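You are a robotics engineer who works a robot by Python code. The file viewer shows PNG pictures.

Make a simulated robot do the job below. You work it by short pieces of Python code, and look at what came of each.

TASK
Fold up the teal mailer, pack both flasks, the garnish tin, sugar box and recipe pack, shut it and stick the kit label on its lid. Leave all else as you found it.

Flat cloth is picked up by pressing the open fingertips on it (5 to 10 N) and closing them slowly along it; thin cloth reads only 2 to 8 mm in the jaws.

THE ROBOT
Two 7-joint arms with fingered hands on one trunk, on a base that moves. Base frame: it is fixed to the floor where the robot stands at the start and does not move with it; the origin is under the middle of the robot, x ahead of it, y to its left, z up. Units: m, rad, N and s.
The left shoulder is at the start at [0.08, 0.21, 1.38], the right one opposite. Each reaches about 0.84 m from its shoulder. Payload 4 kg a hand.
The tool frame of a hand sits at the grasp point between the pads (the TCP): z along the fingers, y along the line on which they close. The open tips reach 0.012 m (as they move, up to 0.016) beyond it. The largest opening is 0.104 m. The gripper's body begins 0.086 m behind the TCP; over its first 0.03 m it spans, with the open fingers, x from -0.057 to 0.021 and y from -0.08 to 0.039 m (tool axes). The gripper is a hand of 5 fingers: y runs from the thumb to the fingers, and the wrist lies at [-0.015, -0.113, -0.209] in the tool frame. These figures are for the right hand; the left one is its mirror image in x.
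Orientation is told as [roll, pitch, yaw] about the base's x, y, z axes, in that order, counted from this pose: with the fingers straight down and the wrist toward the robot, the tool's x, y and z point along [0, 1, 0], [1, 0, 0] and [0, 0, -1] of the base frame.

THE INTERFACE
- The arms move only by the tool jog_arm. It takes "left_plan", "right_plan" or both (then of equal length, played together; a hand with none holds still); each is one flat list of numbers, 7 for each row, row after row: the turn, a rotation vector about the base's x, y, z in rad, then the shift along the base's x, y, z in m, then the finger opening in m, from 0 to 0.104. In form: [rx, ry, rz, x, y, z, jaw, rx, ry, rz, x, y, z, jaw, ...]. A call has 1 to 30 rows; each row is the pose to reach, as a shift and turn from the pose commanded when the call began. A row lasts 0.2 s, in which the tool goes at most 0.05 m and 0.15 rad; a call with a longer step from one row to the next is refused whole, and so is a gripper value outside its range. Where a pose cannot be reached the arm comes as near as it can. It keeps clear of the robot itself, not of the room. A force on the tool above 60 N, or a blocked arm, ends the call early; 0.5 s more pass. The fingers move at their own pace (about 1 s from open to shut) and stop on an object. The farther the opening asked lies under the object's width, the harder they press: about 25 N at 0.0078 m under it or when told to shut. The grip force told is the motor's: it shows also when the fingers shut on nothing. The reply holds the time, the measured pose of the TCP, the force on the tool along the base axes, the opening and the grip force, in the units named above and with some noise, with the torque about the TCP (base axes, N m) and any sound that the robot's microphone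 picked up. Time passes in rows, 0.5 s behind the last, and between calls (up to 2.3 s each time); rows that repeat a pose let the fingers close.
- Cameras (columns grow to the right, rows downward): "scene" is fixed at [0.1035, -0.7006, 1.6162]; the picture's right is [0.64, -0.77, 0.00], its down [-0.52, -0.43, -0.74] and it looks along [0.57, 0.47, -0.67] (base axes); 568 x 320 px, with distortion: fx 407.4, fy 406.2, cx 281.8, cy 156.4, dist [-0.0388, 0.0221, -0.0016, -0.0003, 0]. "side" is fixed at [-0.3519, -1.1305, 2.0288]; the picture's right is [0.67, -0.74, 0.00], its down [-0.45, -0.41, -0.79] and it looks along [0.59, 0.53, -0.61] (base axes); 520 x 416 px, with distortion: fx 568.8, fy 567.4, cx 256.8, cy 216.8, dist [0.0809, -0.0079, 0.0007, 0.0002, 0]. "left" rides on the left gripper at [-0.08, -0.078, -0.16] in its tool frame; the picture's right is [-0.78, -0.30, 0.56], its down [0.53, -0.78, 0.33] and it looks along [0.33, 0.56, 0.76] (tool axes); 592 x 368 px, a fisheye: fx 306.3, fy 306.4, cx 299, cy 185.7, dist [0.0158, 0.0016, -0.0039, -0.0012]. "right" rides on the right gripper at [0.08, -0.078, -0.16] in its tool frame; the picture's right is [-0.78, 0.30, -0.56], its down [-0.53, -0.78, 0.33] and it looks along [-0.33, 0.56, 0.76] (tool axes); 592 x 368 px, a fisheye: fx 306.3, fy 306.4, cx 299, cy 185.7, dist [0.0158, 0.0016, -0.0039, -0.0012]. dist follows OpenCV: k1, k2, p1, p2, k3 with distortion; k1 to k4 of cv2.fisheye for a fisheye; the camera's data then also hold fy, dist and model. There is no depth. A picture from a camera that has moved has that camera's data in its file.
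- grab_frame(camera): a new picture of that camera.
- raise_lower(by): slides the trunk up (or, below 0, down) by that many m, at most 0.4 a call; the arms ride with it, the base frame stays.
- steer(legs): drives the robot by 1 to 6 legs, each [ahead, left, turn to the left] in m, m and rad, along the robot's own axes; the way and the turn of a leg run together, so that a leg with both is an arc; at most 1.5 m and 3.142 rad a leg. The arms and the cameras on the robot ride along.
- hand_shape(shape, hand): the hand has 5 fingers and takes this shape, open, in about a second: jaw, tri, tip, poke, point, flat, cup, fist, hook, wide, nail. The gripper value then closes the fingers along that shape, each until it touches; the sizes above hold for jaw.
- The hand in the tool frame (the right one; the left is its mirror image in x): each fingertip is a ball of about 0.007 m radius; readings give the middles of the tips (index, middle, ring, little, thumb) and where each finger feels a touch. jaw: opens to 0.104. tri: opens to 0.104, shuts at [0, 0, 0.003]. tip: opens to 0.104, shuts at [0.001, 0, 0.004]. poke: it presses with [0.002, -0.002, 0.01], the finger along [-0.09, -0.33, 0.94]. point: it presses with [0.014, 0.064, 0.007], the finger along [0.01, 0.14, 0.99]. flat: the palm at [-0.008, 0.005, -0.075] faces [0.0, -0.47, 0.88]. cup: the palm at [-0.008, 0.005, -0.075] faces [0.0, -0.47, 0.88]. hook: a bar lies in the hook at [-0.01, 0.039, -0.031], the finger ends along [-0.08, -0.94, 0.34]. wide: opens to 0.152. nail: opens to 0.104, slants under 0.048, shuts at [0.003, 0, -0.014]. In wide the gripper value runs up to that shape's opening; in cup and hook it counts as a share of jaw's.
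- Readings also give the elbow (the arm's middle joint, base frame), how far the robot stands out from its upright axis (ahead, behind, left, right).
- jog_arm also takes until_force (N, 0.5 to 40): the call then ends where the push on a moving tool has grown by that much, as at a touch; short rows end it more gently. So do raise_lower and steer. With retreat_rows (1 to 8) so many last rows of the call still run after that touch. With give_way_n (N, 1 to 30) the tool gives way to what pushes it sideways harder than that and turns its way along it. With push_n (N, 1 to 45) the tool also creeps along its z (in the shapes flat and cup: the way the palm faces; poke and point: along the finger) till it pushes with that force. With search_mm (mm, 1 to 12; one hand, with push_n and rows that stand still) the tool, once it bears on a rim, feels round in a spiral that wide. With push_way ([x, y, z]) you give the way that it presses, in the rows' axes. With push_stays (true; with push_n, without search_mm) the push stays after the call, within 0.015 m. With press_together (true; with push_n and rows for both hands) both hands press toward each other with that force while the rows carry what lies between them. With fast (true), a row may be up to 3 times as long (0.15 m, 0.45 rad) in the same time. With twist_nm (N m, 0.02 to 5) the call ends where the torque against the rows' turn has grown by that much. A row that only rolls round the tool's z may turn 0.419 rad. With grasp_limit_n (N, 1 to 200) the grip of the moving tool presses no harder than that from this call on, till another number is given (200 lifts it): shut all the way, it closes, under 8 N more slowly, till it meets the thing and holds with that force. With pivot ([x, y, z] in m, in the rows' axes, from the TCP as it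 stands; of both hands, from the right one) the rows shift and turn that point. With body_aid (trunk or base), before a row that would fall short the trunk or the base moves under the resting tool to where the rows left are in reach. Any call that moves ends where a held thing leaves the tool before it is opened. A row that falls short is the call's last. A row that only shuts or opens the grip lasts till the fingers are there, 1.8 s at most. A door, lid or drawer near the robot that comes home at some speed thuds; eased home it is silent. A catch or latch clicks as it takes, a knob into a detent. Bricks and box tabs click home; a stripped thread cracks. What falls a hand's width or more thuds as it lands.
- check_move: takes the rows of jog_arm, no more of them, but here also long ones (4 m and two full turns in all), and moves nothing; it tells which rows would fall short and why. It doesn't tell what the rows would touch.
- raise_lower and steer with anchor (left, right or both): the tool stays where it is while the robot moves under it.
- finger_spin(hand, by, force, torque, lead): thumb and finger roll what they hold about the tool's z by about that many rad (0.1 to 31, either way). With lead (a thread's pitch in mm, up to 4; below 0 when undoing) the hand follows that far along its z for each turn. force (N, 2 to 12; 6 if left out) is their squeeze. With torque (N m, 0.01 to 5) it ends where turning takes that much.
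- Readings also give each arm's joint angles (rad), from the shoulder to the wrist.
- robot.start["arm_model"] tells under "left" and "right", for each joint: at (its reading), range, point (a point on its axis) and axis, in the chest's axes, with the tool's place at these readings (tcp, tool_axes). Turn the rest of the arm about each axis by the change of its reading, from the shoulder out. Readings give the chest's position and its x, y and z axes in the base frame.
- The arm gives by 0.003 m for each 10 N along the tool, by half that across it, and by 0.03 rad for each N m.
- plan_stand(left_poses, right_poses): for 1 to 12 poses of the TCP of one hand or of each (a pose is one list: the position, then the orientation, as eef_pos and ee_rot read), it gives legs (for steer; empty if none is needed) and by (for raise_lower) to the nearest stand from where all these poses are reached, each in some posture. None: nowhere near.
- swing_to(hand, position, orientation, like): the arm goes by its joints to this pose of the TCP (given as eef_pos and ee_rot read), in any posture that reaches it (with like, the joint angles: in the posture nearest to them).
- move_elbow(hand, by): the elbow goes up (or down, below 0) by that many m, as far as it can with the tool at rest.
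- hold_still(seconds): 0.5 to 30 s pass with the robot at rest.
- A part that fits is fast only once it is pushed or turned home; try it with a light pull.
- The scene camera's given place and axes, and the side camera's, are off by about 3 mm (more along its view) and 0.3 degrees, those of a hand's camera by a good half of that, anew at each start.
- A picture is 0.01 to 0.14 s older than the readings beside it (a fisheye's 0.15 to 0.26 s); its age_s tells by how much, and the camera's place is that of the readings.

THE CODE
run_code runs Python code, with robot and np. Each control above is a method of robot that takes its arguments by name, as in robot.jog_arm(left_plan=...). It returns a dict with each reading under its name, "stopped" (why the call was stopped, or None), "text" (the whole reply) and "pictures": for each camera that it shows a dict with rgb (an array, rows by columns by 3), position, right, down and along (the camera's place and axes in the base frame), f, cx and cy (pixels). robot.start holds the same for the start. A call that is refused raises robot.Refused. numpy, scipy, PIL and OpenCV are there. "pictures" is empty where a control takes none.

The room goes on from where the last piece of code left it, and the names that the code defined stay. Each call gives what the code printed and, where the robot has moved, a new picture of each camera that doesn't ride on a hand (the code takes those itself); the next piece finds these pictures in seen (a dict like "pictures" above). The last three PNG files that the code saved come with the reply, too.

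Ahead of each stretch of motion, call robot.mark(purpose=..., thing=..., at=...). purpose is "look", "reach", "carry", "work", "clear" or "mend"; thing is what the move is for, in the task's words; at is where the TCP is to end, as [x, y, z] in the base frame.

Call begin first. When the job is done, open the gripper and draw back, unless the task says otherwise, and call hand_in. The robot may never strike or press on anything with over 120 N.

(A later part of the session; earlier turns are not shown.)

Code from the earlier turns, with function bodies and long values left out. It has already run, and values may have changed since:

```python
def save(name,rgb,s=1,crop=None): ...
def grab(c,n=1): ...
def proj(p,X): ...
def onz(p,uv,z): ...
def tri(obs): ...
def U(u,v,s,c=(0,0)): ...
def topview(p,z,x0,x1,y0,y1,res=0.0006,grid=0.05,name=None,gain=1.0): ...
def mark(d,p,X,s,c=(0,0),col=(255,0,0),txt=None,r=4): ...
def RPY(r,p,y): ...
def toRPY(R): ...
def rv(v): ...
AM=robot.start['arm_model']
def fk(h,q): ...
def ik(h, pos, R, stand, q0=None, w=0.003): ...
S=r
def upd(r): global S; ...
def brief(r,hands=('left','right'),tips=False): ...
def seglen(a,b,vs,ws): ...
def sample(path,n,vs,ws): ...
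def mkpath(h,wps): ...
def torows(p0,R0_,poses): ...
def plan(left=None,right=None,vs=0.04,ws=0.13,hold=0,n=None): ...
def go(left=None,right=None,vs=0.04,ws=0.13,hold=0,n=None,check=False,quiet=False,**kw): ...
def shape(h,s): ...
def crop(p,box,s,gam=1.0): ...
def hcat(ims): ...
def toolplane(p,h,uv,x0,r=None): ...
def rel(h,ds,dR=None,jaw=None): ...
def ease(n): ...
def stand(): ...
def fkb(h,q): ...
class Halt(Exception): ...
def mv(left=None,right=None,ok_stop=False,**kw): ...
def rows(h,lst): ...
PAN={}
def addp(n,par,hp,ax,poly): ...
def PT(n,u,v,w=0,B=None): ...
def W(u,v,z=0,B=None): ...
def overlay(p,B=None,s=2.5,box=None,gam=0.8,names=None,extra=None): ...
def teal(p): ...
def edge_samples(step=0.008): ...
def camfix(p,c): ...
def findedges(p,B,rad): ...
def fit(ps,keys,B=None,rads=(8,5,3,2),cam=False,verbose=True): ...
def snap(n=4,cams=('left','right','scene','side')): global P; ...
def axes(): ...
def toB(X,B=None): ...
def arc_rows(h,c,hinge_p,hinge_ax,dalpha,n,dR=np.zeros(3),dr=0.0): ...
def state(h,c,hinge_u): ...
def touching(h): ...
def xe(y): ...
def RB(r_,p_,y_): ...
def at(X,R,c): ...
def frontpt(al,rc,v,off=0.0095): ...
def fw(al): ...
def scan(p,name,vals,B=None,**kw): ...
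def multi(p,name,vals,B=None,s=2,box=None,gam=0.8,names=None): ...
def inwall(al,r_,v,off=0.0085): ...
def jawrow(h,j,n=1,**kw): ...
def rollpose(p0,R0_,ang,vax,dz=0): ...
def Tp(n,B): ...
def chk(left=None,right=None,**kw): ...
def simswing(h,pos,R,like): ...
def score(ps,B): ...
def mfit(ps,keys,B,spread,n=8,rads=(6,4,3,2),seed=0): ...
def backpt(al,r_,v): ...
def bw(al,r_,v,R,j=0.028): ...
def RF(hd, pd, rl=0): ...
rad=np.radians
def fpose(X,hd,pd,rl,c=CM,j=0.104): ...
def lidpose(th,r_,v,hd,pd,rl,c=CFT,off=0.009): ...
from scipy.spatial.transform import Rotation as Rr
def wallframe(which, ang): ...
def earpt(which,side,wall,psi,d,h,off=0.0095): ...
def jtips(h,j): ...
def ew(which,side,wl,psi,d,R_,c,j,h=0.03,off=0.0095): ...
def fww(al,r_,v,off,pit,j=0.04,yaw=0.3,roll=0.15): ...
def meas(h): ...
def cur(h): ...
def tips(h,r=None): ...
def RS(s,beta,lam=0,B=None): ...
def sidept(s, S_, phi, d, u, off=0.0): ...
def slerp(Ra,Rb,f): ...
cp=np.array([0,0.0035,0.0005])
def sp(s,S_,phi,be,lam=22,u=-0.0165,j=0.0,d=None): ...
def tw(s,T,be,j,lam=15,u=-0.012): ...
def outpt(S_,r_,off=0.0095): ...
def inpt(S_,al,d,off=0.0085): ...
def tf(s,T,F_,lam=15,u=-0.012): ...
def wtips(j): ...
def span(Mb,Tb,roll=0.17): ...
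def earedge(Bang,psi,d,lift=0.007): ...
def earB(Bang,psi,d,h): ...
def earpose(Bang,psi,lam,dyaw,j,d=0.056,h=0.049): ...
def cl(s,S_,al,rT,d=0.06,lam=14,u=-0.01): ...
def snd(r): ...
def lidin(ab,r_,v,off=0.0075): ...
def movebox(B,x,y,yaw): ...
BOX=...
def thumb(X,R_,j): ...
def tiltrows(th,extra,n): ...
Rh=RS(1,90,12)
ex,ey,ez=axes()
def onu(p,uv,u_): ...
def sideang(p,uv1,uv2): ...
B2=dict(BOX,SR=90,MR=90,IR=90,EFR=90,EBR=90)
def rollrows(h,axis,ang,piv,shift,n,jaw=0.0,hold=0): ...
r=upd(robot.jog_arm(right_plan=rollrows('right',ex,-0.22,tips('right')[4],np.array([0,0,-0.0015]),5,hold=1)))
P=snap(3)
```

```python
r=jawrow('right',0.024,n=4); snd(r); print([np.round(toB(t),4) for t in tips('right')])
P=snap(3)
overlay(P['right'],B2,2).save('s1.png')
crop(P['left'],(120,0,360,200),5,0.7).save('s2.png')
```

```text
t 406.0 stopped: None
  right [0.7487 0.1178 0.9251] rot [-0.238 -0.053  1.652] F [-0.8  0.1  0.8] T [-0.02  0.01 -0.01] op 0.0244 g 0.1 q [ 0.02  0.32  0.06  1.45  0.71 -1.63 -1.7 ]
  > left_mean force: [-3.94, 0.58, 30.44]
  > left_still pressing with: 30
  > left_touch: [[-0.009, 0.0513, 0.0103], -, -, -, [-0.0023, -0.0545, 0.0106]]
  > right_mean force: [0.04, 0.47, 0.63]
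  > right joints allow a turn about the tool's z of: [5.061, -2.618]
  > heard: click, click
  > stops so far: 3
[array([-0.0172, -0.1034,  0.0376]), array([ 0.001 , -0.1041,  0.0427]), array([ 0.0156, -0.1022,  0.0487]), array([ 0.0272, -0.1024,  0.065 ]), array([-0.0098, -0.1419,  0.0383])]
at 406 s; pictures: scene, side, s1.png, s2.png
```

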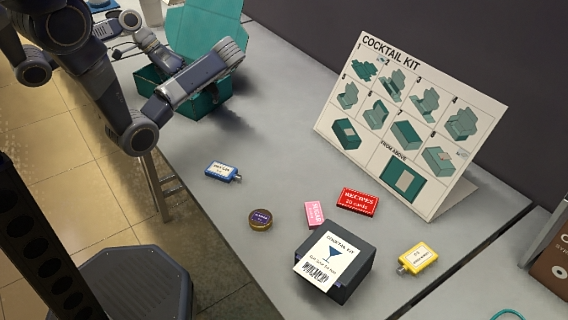

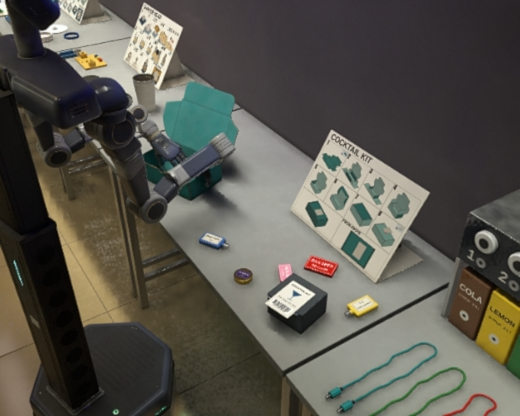

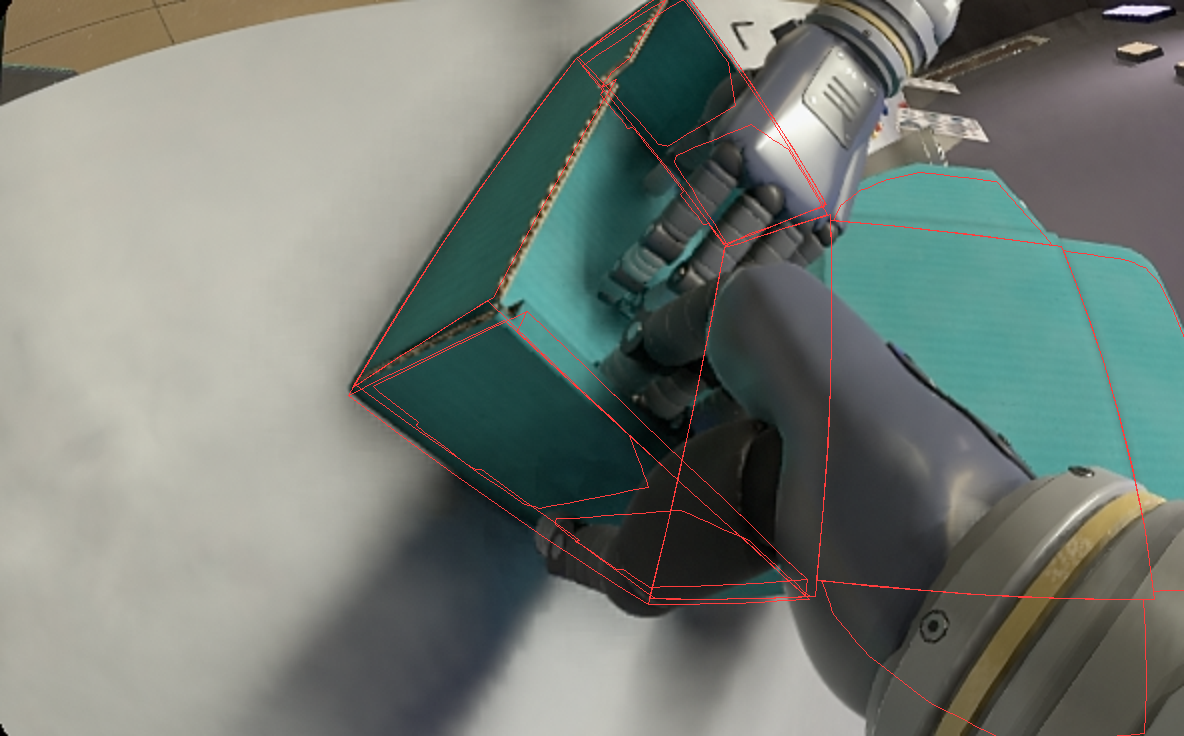

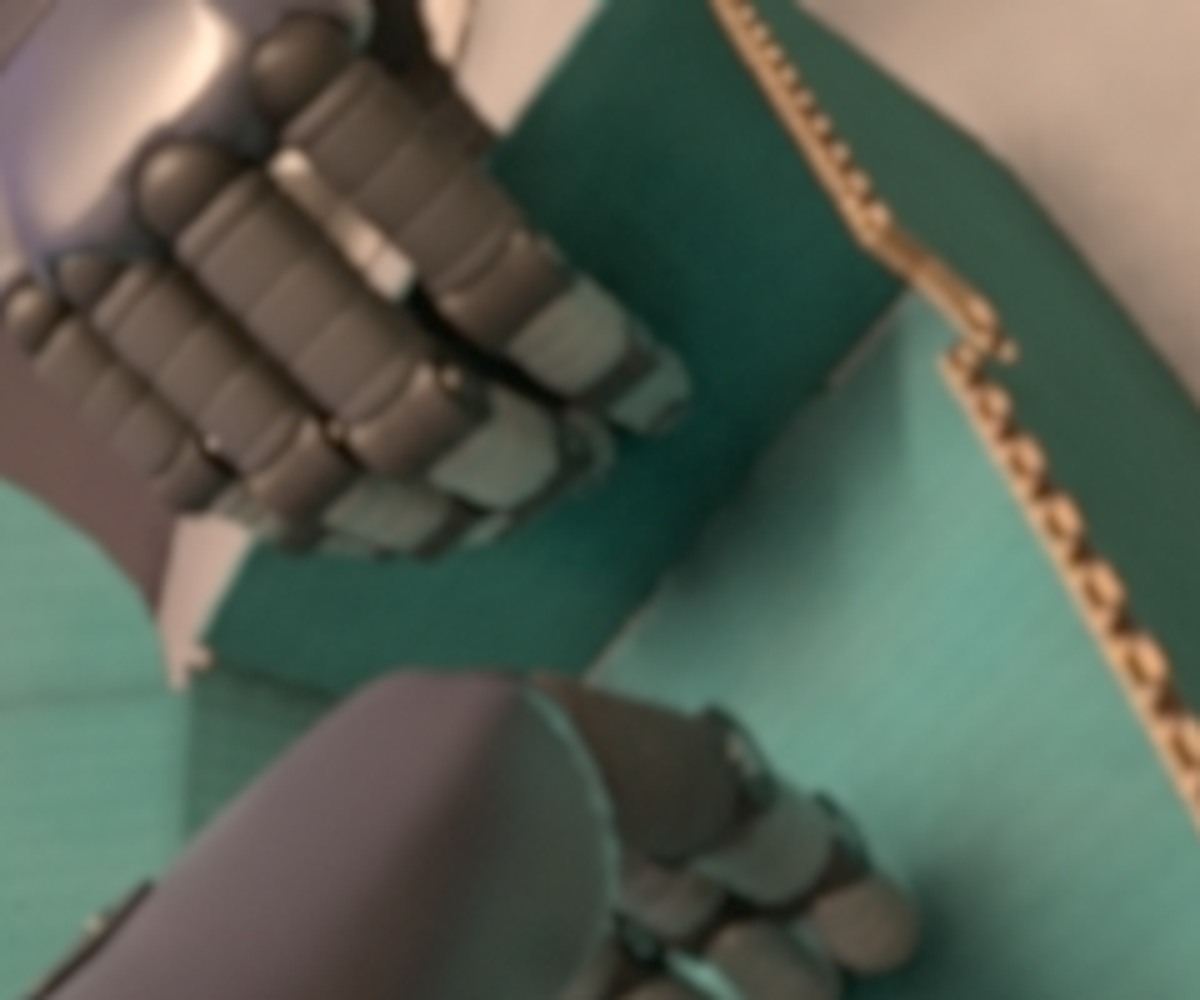

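```python
BOX.update(SR=90,MR=90,IR=90,EFR=90,EBR=90)
P=snap(12,('scene','side')); PI=dict(P)
crop(P['scene'],(190,145,300,245),10,0.8).save('s1.png')
crop(P['scene'],(285,175,450,315),8,0.8).save('s2.png')
crop(P['side'],(185,220,390,340),7,0.8).save('s3.png')
```

```text
at 406 s; pictures: s1.png, s2.png, s3.png
```

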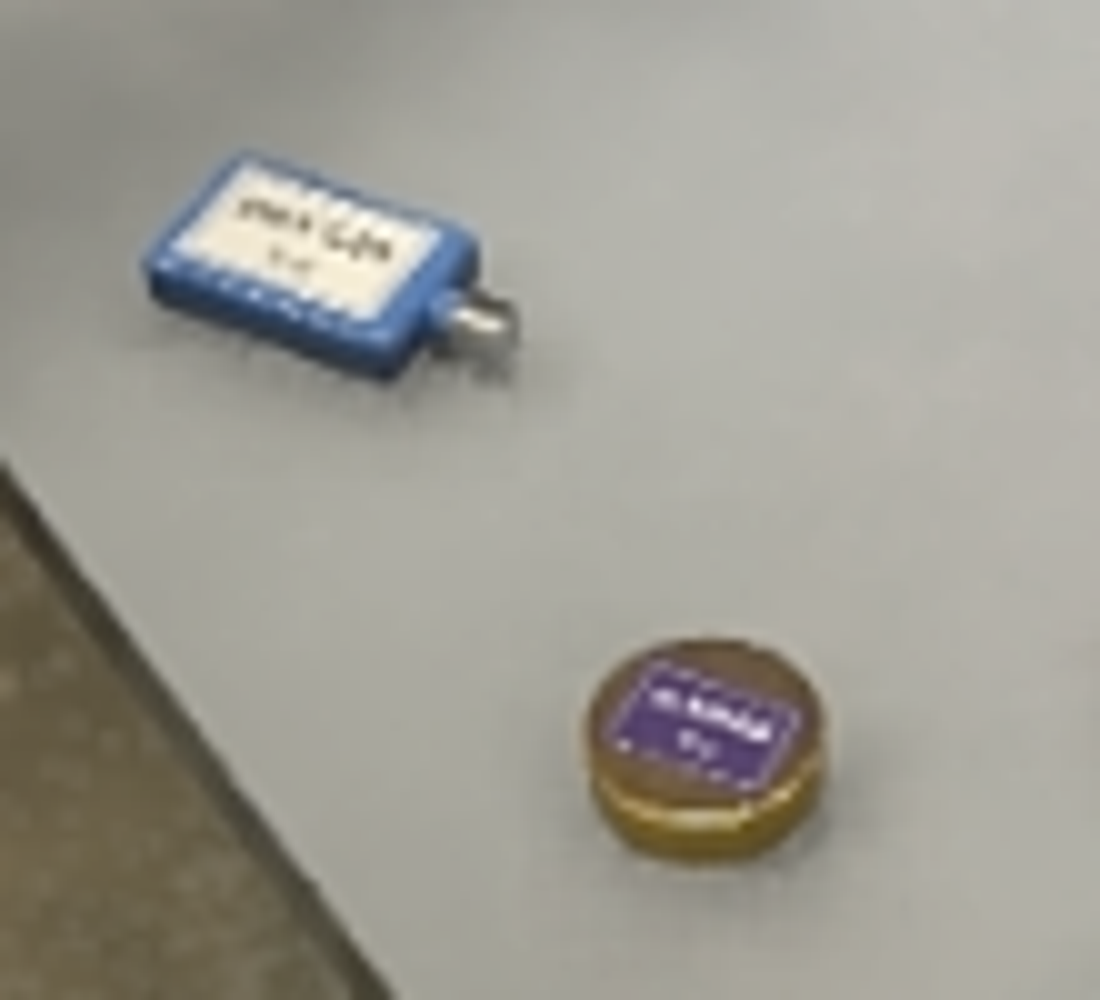

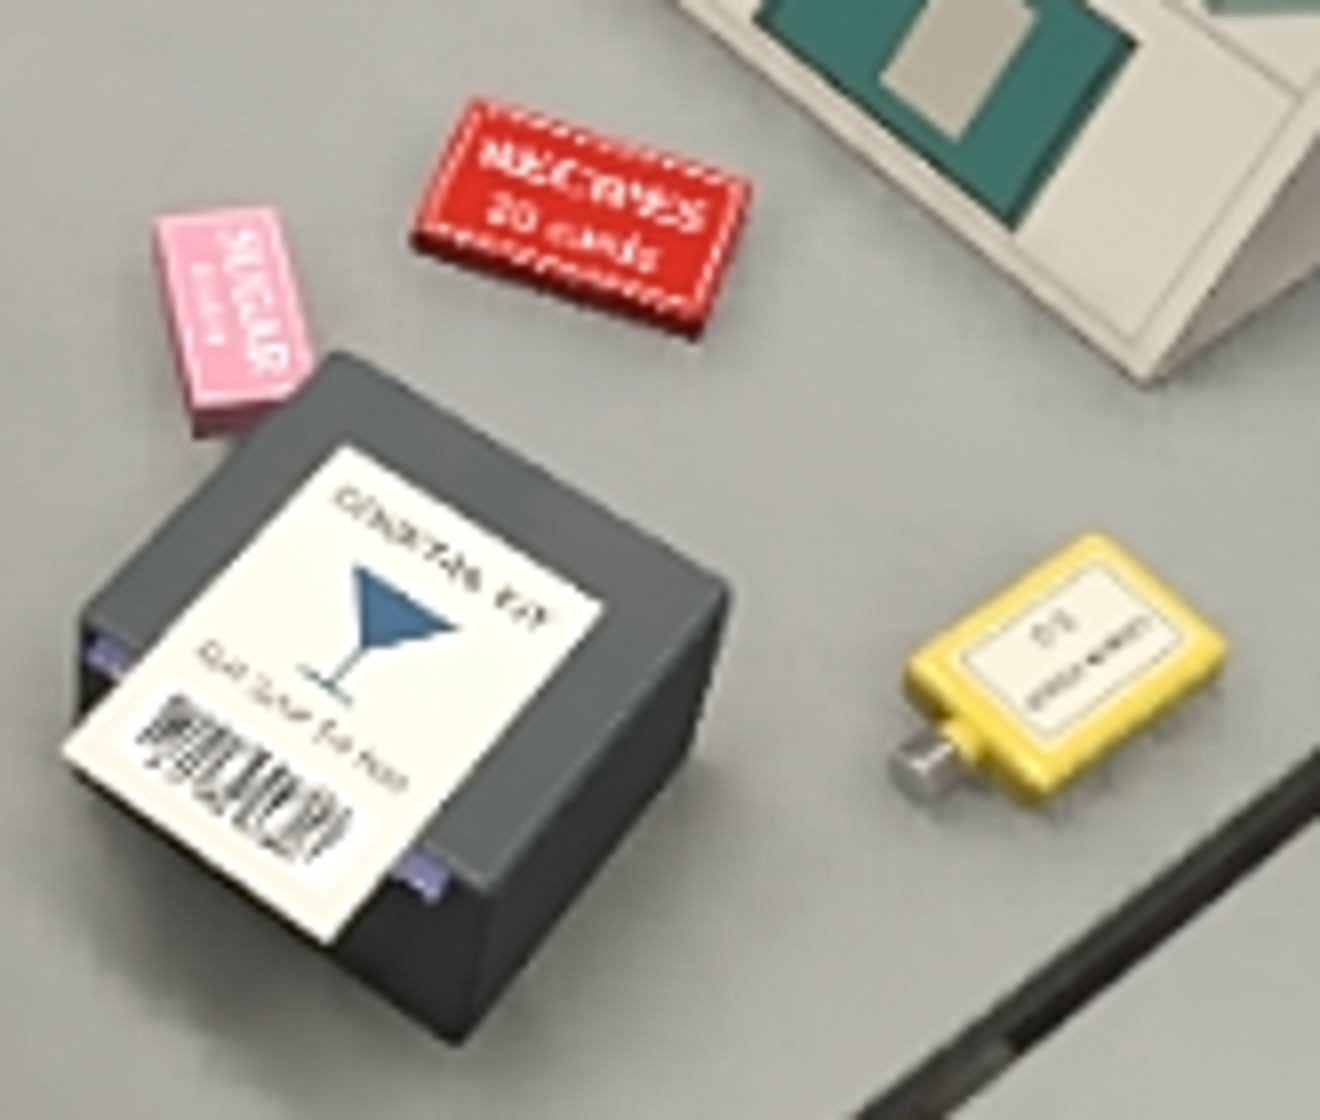

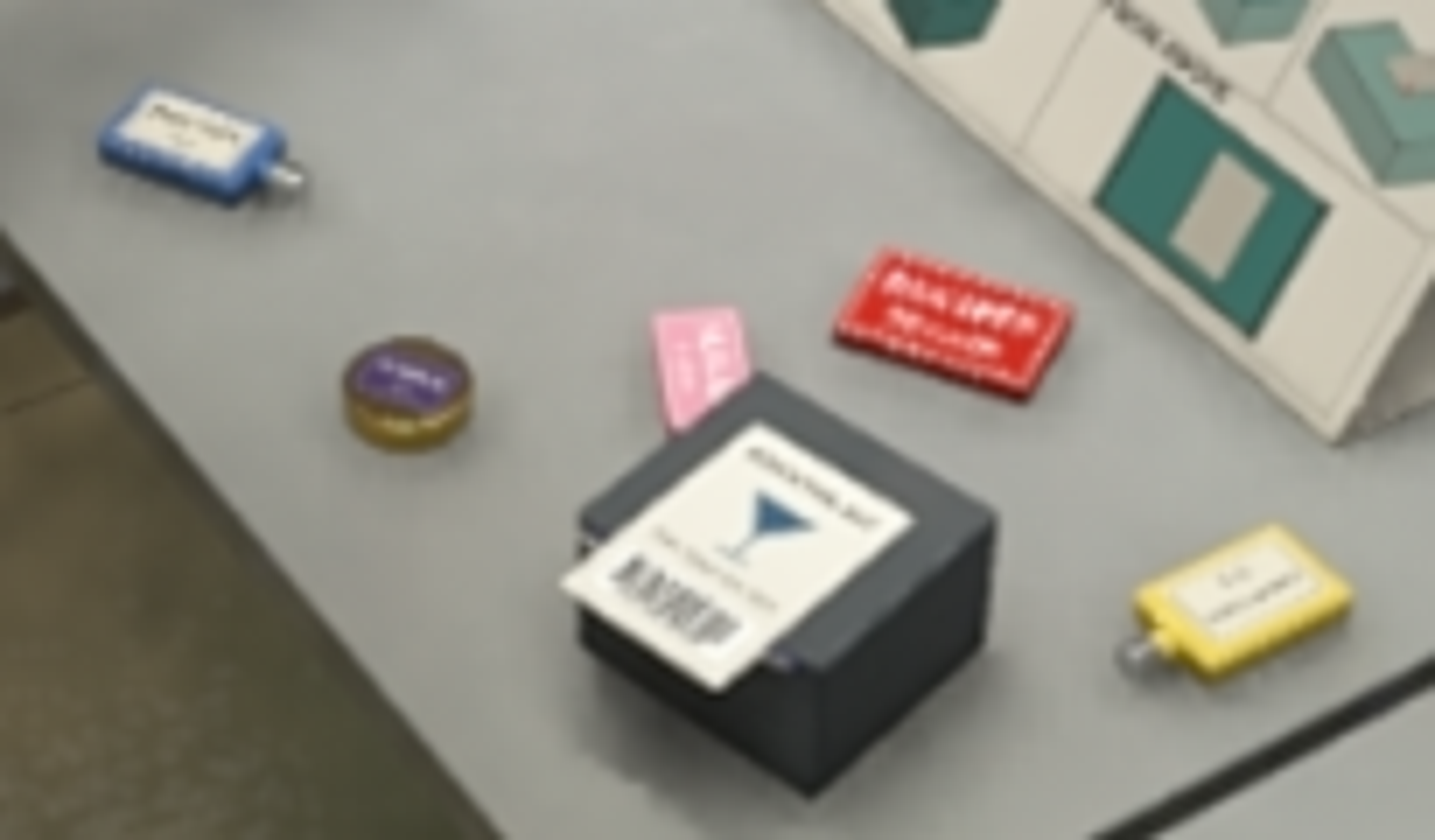

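```python
ps=P['scene']; pd_=P['side']
c1=lambda X,Y:(190+(X+.5)/10-.5,145+(Y+.5)/10-.5)
c2=lambda X,Y:(285+(X+.5)/8-.5,175+(Y+.5)/8-.5)
c3=lambda X,Y:(185+(X+.5)/7-.5,220+(Y+.5)/7-.5)
def height(p,top,bot):
    b=onz(p,[bot],0.88)[0]; best=min(np.arange(0,0.12,0.0005),key=lambda h:np.linalg.norm(proj(p,b+[0,0,h])[0]-top)); return best
def rect(p,cs,z):
    X=onz(p,cs,z); c=X.mean(0); a=(X[1]-X[0]+X[2]-X[3])/2; b=(X[3]-X[0]+X[2]-X[1])/2
    print('  c',np.round(c,4),'a',round(np.linalg.norm(a),4),round(np.degrees(np.arctan2(a[1],a[0])),1),'b',round(np.linalg.norm(b),4),round(np.degrees(np.arctan2(b[1],b[0])),1)); return X
print('blue',height(ps,c1(388,358),c1(385,392))); rect(ps,[c1(*v) for v in ((243,145),(490,228),(388,358),(135,268))],0.896); print(onz(ps,[c1(518,322)],0.889))
h=height(ps,c1(706,815),c1(710,867)); print('tin',h); X=onz(ps,[c1(*v) for v in ((585,725),(828,722),(706,638),(706,815))],0.88+h); print(X.mean(0),np.linalg.norm(X[0]-X[1]),np.linalg.norm(X[2]-X[3]))
h=height(ps,c2(193,406),c2(195,438)); print('sugar',h); rect(ps,[c2(*v) for v in ((153,217),(193,406),(322,393),(275,206))],0.88+h)
h=height(ps,c2(700,322),c2(697,341)); print('rec',h); rect(ps,[c2(*v) for v in ((472,97),(752,182),(700,322),(411,232))],0.88+h)
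print('yellow'); rect(ps,[c2(*v) for v in ((1095,528),(900,668),(1040,792),(1235,640))],0.896); print(onz(ps,[c2(905,775)],0.889))
h=height(ps,c2(484,890),c2(458,1048)); print('disp',h); rect(ps,[c2(*v) for v in ((335,349),(730,583),(484,890),(80,610))],0.88+h)
print('label'); X=rect(ps,[c2(*v) for v in ((343,445),(606,604),(328,942),(62,750))],0.88+h); print(X)
print('side cam')
print('blue'); rect(pd_,[c3(*v) for v in ((150,80),(290,128),(235,188),(95,140))],0.896)
print('tin',onz(pd_,[c3(408,383)],0.90))
print('rec'); rect(pd_,[c3(*v) for v in ((885,248),(1075,300),(1030,388),(835,325))],0.891)
print('yellow'); rect(pd_,[c3(*v) for v in ((1273,522),(1130,592),(1213,668),(1358,592))],0.896)
h=height(pd_,c3(818,668),c3(812,798)); print('disp',h); rect(pd_,[c3(*v) for v in ((760,370),(997,515),(818,668),(578,515))],0.88+h)
X=rect(pd_,[c3(*v) for v in ((757,420),(915,520),(718,690),(559,583))],0.88+h)
```

```text
blue 0.012
  c [ 0.5774 -0.105   0.896 ] a 0.0737 -75.5 b 0.0506 -165.5
[[ 0.5962 -0.1579  0.889 ]]
tin 0.019
[ 0.5249 -0.2858  0.899 ] 0.05442093291872148 0.050681328921480216
sugar 0.0145
  c [ 0.6153 -0.3689  0.8945] a 0.0696 -133.3 b 0.0362 -43.5
rec 0.0085
  c [ 0.7144 -0.4234  0.8885] a 0.0867 -73.9 b 0.0589 -164.3
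yellow
  c [ 0.6564 -0.606   0.896 ] a 0.0753 165.2 b 0.0455 -102.7
[[ 0.6025 -0.5892  0.889 ]]
disp 0.073
  c [ 0.5264 -0.4818  0.953 ] a 0.116 -89.8 b 0.1058 179.6
label
  c [ 0.498  -0.4819  0.953 ] a 0.0761 -89.8 b 0.1144 -179.9
[[ 0.5546 -0.4436  0.953 ]
 [ 0.5558 -0.52    0.953 ]
 [ 0.4405 -0.5199  0.953 ]
 [ 0.4411 -0.4441  0.953 ]]
side cam
blue
  c [ 0.5762 -0.1051  0.896 ] a 0.0727 -75.4 b 0.0473 -165.3
tin [[ 0.5199 -0.2904  0.9   ]]
rec
  c [ 0.7134 -0.4263  0.891 ] a 0.0859 -72.5 b 0.0574 -163.4
yellow
  c [ 0.6553 -0.6087  0.896 ] a 0.0728 164.7 b 0.0469 -103.1
disp 0.07
  c [ 0.5259 -0.4834  0.95  ] a 0.1163 -90.4 b 0.1075 179.5
  c [ 0.4985 -0.4819  0.95  ] a 0.0781 -91.1 b 0.1165 -179.9
at 406 s; pictures: none, as the robot has not moved
```

```python
print([l for l in S['text'].split('\n') if l.startswith(('stands','robot x','trunk','chest'))])
print(np.round(PAN['WL'][3],4)); print(np.round(PAN['T'][3],4)); print(np.round(PAN['Lid'][3],4))
def lidframe(th,B=None):
    B=B or BOX; b=rad(B['B']); t=rad(th)
    H=np.array([0.0805+0.0775*np.cos(b),0,0.0775*np.sin(b)-0.0013])
    return H,np.array([-np.cos(t),0,np.sin(t)]),np.array([-np.sin(t),0,-np.cos(t)])
VV=np.array([0,1.,0])
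def Rbox(B=None): return Rr.from_euler('z',(B or BOX)['yaw']).as_matrix()
def flappt(s,th,psi,r_,w,off=0.0,B=None):
    H,rh,nh=lidframe(th,B); p=rad(psi); e=s*VV*np.cos(p)+nh*np.sin(p); m=s*VV*np.sin(p)-nh*np.cos(p)
    return W(*(H+rh*r_+s*VV*0.1155+e*w+m*off),B)
def Rflap(s,th,chi,lam,inside=True,B=None):
    H,rh,nh=lidframe(th,B); p=rad(chi); e=s*VV*np.cos(p)+nh*np.sin(p); m=s*VV*np.sin(p)-nh*np.cos(p)
    z=-(e*np.cos(rad(lam))+rh*np.sin(rad(lam))); y=m if inside else -m
    return Rbox(B)@np.column_stack([np.cross(y,z),y,z])
def fp(s,th,psi,chi,lam,j=0.0,r_=0.12,w=0.048,inside=True):
    R_=Rflap(s,th,chi,lam,inside); return (at(flappt(s,th,psi,r_,w),R_,cp),R_,j)
def tuckpt(th,T,d,v,off=0.0,B=None):
    H,rh,nh=lidframe(th,B); p=rad(T); e=rh*np.cos(p)+nh*np.sin(p); m=rh*np.sin(p)-nh*np.cos(p)
    return W(*(H+rh*0.158+VV*v+e*d+m*off),B)
def Rtuck(th,chi,lam=0,B=None):
    H,rh,nh=lidframe(th,B); p=rad(chi); e=rh*np.cos(p)+nh*np.sin(p); m=rh*np.sin(p)-nh*np.cos(p)
    z=-(e*np.cos(rad(lam))+VV*np.sin(rad(lam)))
    return Rbox(B)@np.column_stack([np.cross(m,z),m,z])
def tp(th,T,chi,lam,v,j=0.0,d=0.052):
    R_=Rtuck(th,chi,lam); return (at(tuckpt(th,T,d,v),R_,cp),R_,j)
def iktest(h,ws,st=None,q=None,show=True):
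    q=np.array(S[h+'_joint angles']) if q is None else q; st=st or stand(); worst=0
    for w_ in ws:
        q,e1,e2,el=ik(h,w_[0],w_[1],st,q); worst=max(worst,e1+0.1*e2)
        if show: print(np.round(w_[0],3),np.round(q,2),round(e1,4),round(e2,3),np.round(el,2))
    return worst
for lam in (15,35):
    print('flap lam',lam); iktest('left',[fp(1,120,ps_,ch,lam) for ps_,ch in ((0,12),(30,45),(60,62),(90,80),(110,95))])
for lam in (0,20):
    print('tuck lam',lam); iktest('left',[tp(120,T,ch,lam,0.05) for T,ch in ((0,18),(30,48),(60,66),(90,86),(125,108))])
print(AM['left']['range'])
```

```text
['trunk travel left (down, up): [-0.712, 0.128]', 'robot x, y, heading: [0.2805, 0.2237, 0.002]', 'stands out: [0.519, 0.27, 0.318, 0.284]', 'chest position: [0.2792, 0.2234, 1.338]', 'chest axes: [[1.0, 0.0029, 0.0013], [-0.0029, 1.0, 0.0002], [-0.0013, -0.0002, 1.0]]']
[[0.16   0.1155 0.    ]
 [0.165  0.1335 0.    ]
 [0.178  0.1515 0.    ]
 [0.2    0.1705 0.    ]
 [0.225  0.1845 0.    ]
 [0.284  0.1845 0.    ]
 [0.309  0.1155 0.    ]]
[[ 0.316  -0.1115  0.    ]
 [ 0.367  -0.1115  0.    ]
 [ 0.381  -0.1055  0.    ]
 [ 0.387  -0.0915  0.    ]
 [ 0.387   0.0915  0.    ]
 [ 0.381   0.1055  0.    ]
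 [ 0.367   0.1115  0.    ]
 [ 0.316   0.1115  0.    ]]
[[ 0.158  -0.1155  0.    ]
 [ 0.316  -0.1155  0.    ]
 [ 0.316   0.1155  0.    ]
 [ 0.158   0.1155  0.    ]]
flap lam 15
[0.88  0.414 1.065] [ 0.49  0.56 -0.21  1.3   0.96 -1.33  0.76] 0.0001 0.001 [0.48 0.51 1.07]
[0.86  0.405 1.076] [ 0.3   0.35 -0.29  1.79  0.16 -1.28  1.44] 0.0 0.001 [0.43 0.47 1.05]
[0.847 0.385 1.085] [ 0.12  0.36 -0.4   1.84 -0.31 -1.45  1.83] 0.0 0.0 [0.44 0.45 1.05]
[0.844 0.36  1.088] [-0.1   0.5  -0.5   1.66 -0.64 -1.74  2.15] 0.0 0.0 [0.49 0.43 1.07]
[0.849 0.344 1.086] [-0.26  0.66 -0.51  1.36 -0.75 -1.94  2.35] 0.0 0.0 [0.52 0.4  1.09]
flap lam 35
[0.88  0.414 1.065] [ 0.41  0.74 -0.22  1.23  0.75 -1.54  0.72] 0.0 0.001 [0.53 0.51 1.1 ]
[0.86  0.404 1.077] [ 0.26  0.6  -0.34  1.63  0.15 -1.64  1.34] 0.0 0.0 [0.5  0.48 1.08]
[0.847 0.385 1.085] [ 0.11  0.64 -0.44  1.66 -0.16 -1.81  1.66] 0.0 0.0 [0.52 0.46 1.09]
[0.845 0.36  1.088] [-0.07  0.75 -0.51  1.48 -0.38 -2.01  1.96] 0.0 0.0 [0.55 0.43 1.11]
[0.849 0.344 1.086] [-0.46  0.82 -0.08  1.19 -0.83 -2.01  2.01] 0.0001 0.001 [0.54 0.34 1.12]
tuck lam 0
[0.933 0.305 1.142] [-0.03  1.23 -0.5   0.89  0.31 -1.64  0.47] 0.0001 0.001 [0.63 0.44 1.22]
[0.907 0.303 1.147] [ 0.1   0.83 -0.65  1.55 -0.06 -1.44  0.64] 0.0 0.0 [0.56 0.47 1.12]
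[0.881 0.301 1.139] [ 0.18  0.53 -0.78  1.76 -0.45 -1.15  0.76] 0.0 0.0 [0.49 0.47 1.07]
[0.863 0.3   1.119] [ 0.28  0.2  -0.87  1.72 -1.17 -0.72  1.21] 0.0001 0.001 [0.4  0.46 1.04]
[0.858 0.299 1.088] [ 0.65  0.31 -1.47  1.36 -1.91 -1.01  2.1 ] 0.0001 0.001 [0.42 0.51 1.05]
tuck lam 20
[0.933 0.305 1.142] [ 0.07  1.11 -0.35  1.03  0.47 -1.56  0.53] 0.0 0.001 [0.62 0.46 1.19]
[0.907 0.303 1.147] [ 0.15  0.69 -0.43  1.62  0.2  -1.23  0.52] 0.0 0.0 [0.53 0.47 1.1 ]
[0.881 0.301 1.139] [ 0.18  0.37 -0.47  1.8  -0.01 -0.83  0.47] 0.0 0.0 [0.44 0.46 1.05]
[0.863 0.3   1.119] [ 0.14  0.08 -0.4   1.75 -0.32 -0.19  0.53] 0.0001 0.001 [0.36 0.44 1.04]
[0.858 0.299 1.088] [ 0.11  0.04 -0.36  1.39  0.04  0.58  0.06] 0.0001 0.001 [0.35 0.44 1.04]
[[-1.8675, 1.8675], [-1.15192, 2.16421], [-2.56563, 2.56563], [0.03491, 2.56563], [-2.86234, 2.86234], [-2.00713, 2.00713], [-3.00197, 3.00197]]
at 406 s; pictures: none, as the robot has not moved
```

```python
robot.mark(purpose='work',thing='teal mailer (hold it by its right wall)',at=list(map(float,meas('right')[0])))
r=jawrow('right',0.0,n=1,grasp_limit_n=25)
r=jawrow('right',0.0,n=5,push_n=22,push_way=[0,0,-1],push_stays=True)
BOX.update(B=87,Lid=-27)
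pre=fp(1,120,0,10,15,j=0.05,r_=0.10,w=0.098)
pl=[(W(0,0.046,0.05),Rh,0.07),(W(0,0.06,0.115),slerp(Rh,pre[1],0.08),0.05),(W(0.02,0.17,0.16),slerp(Rh,pre[1],0.55),0.05),(W(0.09,0.235,0.165),pre[1],0.05),pre]
print(toB(pre[0]),chk(left=pl,vs=0.035))
robot.mark(purpose='reach',thing='teal mailer (left lid flap)',at=list(map(float,pre[0])))
r=mv(left=pl,vs=0.035,quiet=True); brief(r)
P=snap(3)
B2=mfit([P['right'],P['scene'],P['left']],['x','y','yaw','F','B','Lid','WL','WR','T'],dict(BOX,WL=0),{'x':0.002,'y':0.002,'yaw':0.01,'Lid':3,'B':2},n=4)
overlay(P['right'],B2,2).save('s1.png')
overlay(P['scene'],B2,5,(110,0,300,150)).save('s2.png')
overlay(P['left'],B2,2).save('s3.png')
```

```text
t 407.3 stopped: None
  right [0.7482 0.1192 0.9238] rot [-0.241 -0.053  1.655] F [0.3 1.7 0.3] T [-0.05 -0.04  0.13] op 0.007 g 25.2 q [ 0.02  0.32  0.05  1.45  0.71 -1.63 -1.7 ]
  > left_mean force: [-3.9, 0.54, 30.59]
  > left_still pressing with: 30
  > left_touch: [[-0.0087, 0.0508, 0.0101], -, -, -, [-0.0018, -0.0559, 0.0101]]
  > right_mean force: [-0.14, 1.29, 0.26]
  > right_touch: [[0.0059, 0.0042, 0.0026], [-0.0113, 0.0036, 0.0034], [-0.0279, 0.0048, -0.0001], [-0.0431, 0.0042, -0.0135], [-0.0005, -0.0052, 0.0018]]
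  > right joints allow a turn about the tool's z of: [5.061, -2.618]
  > stops so far: 3
t 408.5 stopped: None
  right [0.749  0.119  0.9225] rot [-0.257 -0.054  1.652] F [-2.   2.2 21.2] T [-0.08 -0.1   0.13] op 0.0054 g 25.0 q [ 0.02  0.31  0.05  1.45  0.71 -1.61 -1.72]
  > left_mean force: [-2.52, -0.25, 29.01]
  > left_still pressing with: 30
  > left_touch: [[-0.0081, 0.0508, 0.0099], -, -, -, [-0.0009, -0.0552, 0.0105]]
  > right_mean force: [-0.85, 1.26, 15.19]
  > right_still pressing with: 22
  > right_touch: [[0.008, 0.0041, 0.0032], [-0.0109, 0.0038, 0.0028], [-0.0282, 0.0049, -0.0001], [-0.0429, 0.0058, -0.0118], [0.0003, -0.0046, 0.0016]]
  > right joints allow a turn about the tool's z of: [5.061, -2.618]
  > stops so far: 3
22 rows: every row is in reach
[0.1316 0.2134 0.1646] True
t 414.0 stopped: None
  left [0.8646 0.4655 1.0402] rot [-1.235  0.51   0.267] F [ 0.6 -0.5  0.4] T [-0.02 -0.01 -0.02] op 0.0508 g 0.0 q [ 0.6   0.57 -0.17  1.18  1.06 -1.4   0.56]
  right [0.7505 0.1195 0.9235] rot [-0.252 -0.054  1.653] F [-6.5 -0.4 23.2] T [-0.06 -0.05  0.15] op 0.0062 g 24.4 q [ 0.02  0.31  0.05  1.45  0.71 -1.62 -1.72]
  > right_still pressing with: 22
  > right_touch: [[0.0087, 0.0042, 0.0037], [-0.0104, 0.0037, 0.0028], [-0.0283, 0.004, -0.0018], [-0.0424, 0.0052, -0.0117], [-0.0005, -0.0064, 0.0017]]
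  > left joints allow a turn about the tool's z of: [1.396, -1.571]
  > stops so far: 3
763 {'x': 0.7493, 'y': 0.241, 'yaw': 0.0788, 'F': 86.724, 'B': 85.9814, 'Lid': -25.2682, 'WL': 0.6217, 'WR': 24.9548, 'T': 1.0675}
at 414 s; pictures: scene, side, s1.png, s2.png, s3.png
```

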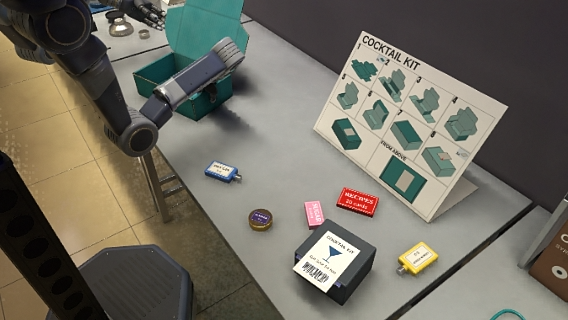

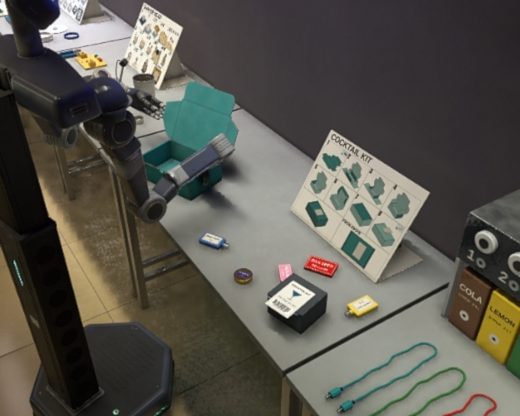

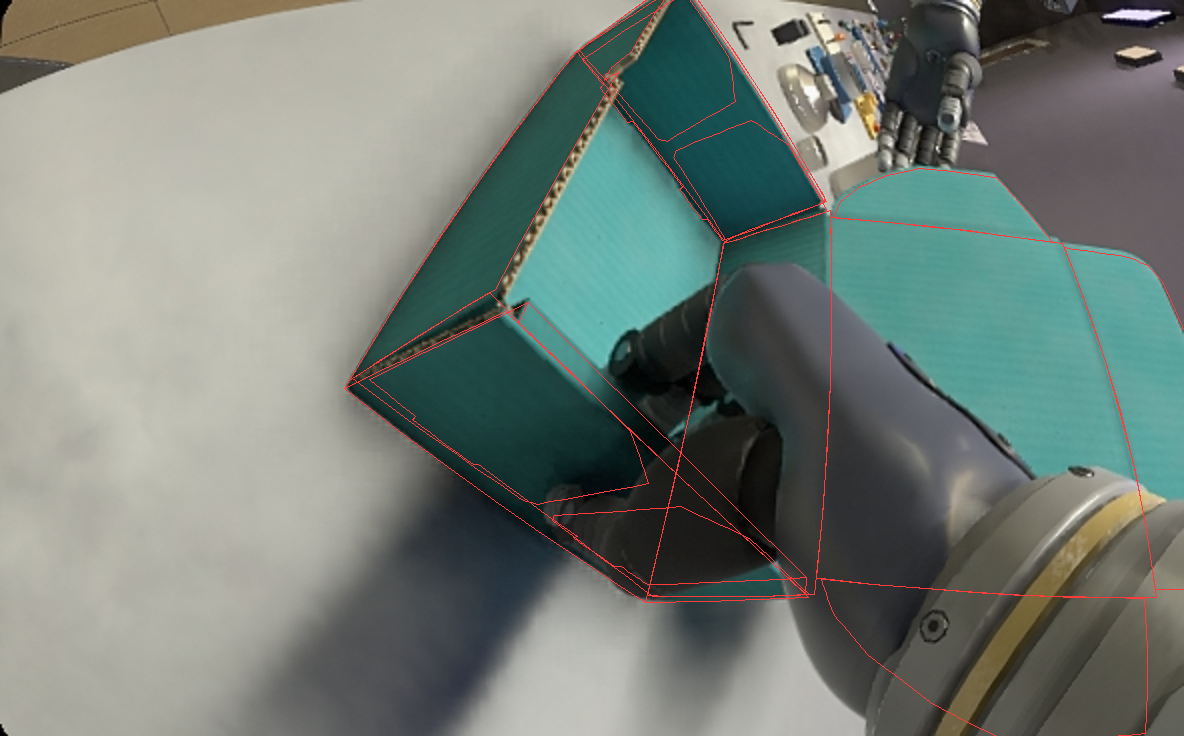

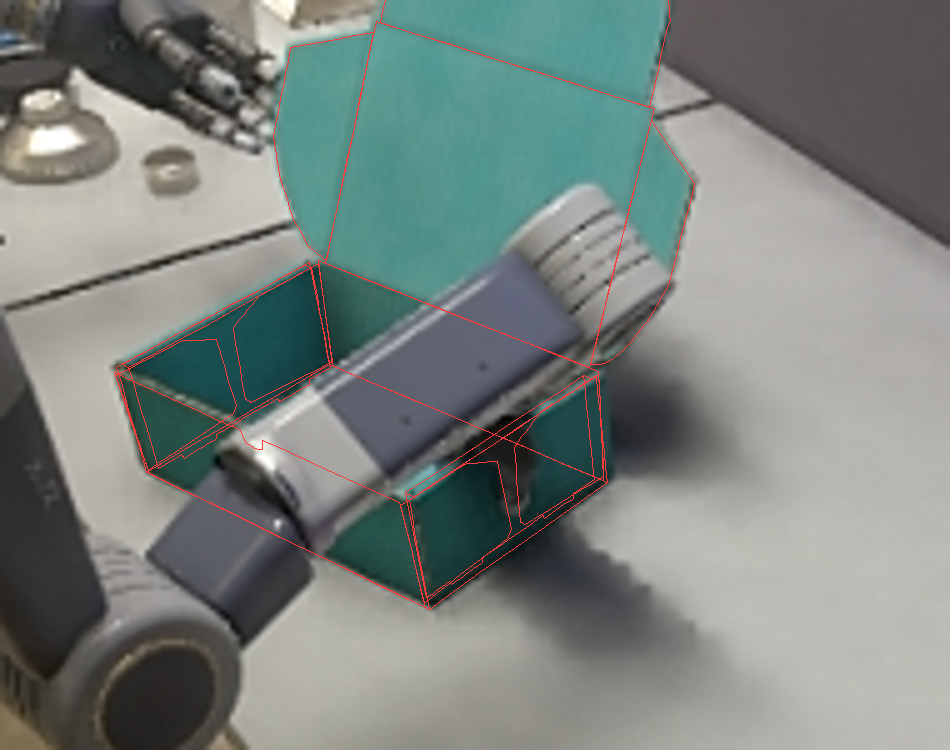

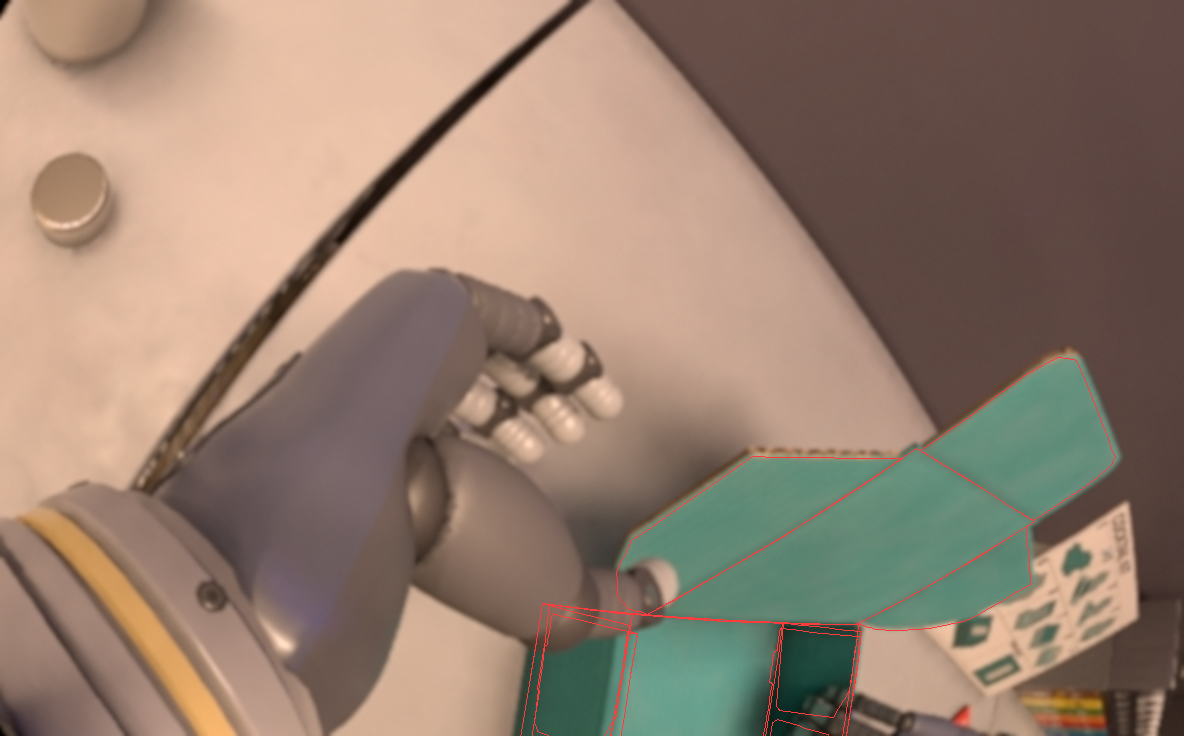

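```python
BOX.update(x=0.7495,y=0.241,yaw=0.0788,B=86,Lid=-25.3,F=86.7,WL=0,WR=25); ex,ey,ez=axes()
kw=dict(r_=0.102,w=0.046)
r=mv(left=[fp(1,119.3,0,10,15,j=0.035,r_=0.102,w=0.06),fp(1,119.3,0,10,15,j=0.02,**kw),fp(1,119.3,0,10,15,j=0.0,**kw)],n=4,hold=3,quiet=True,grasp_limit_n=18); brief(r,('left',))
robot.mark(purpose='work',thing='teal mailer (crease the left lid flap)',at=list(map(float,fp(1,118,112,96,15,**kw)[0])))
r=mv(left=[fp(1,119,8,26,15,**kw),fp(1,119,28,46,15,**kw),fp(1,118,55,62,15,**kw)],vs=0.015,ws=0.12,quiet=True); brief(r)
P=snap(3)
B2=dict(BOX,WL=55)
overlay(P['right'],B2,2).save('s1.png')
overlay(P['scene'],B2,5,(110,0,300,150)).save('s2.png')
overlay(P['left'],B2,2).save('s3.png')
```

```text
t 415.8 stopped: None
  left [0.87   0.4128 1.0481] rot [-1.216  0.509  0.275] F [0.4 0.7 0.2] T [-0.02 -0.01  0.01] op 0.0063 g 0.0 q [ 0.5   0.52 -0.2   1.29  1.   -1.34  0.69]
  > left_mean force: [0.26, -0.34, 0.08]
  > left_touch: [-, -, -, [0.0432, 0.0038, -0.0118], [-0.0009, -0.0069, 0.0035]]
  > right_mean force: [-6.52, -0.76, 22.43]
  > right_still pressing with: 22
  > right_touch: [[0.0076, 0.0041, 0.0024], [-0.0118, 0.0046, 0.0029], [-0.0284, 0.0042, -0.0011], [-0.0415, 0.0054, -0.0118], [-0.0002, -0.006, 0.0022]]
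  > left joints allow a turn about the tool's z of: [1.571, -1.745]
  > stops so far: 3
t 417.9 stopped: None
  left [0.8362 0.3873 1.0706] rot [-0.87   0.217  1.217] F [0.5 2.9 1.7] T [ 0.05 -0.1  -0.07] op 0.0003 g 18.0 q [ 0.13  0.25 -0.42  1.88 -0.38 -1.36  1.85]
  right [0.7507 0.119  0.9233] rot [-0.251 -0.054  1.652] F [-6.6 -2.4 21.9] T [-0.05 -0.05  0.11] op 0.0062 g 25.8 q [ 0.02  0.31  0.06  1.45  0.71 -1.61 -1.72]
  > left_touch: [[-0.0022, -0.0014, 0.0032], [0.0087, 0.0003, 0.0035], [0.0277, -0.0002, -0.0005], [0.0427, 0.0006, -0.0123], [0.0006, -0.004, 0.0019]]
  > right_still pressing with: 22
  > right_touch: [[0.008, 0.0035, 0.0032], [-0.011, 0.0046, 0.0034], [-0.0282, 0.0045, -0.0005], [-0.0415, 0.0052, -0.0124], [0.0001, -0.0058, 0.0019]]
  > left joints allow a turn about the tool's z of: [0.873, -1.396]
  > stops so far: 3
at 418 s; pictures: scene, side, s1.png, s2.png, s3.png
```

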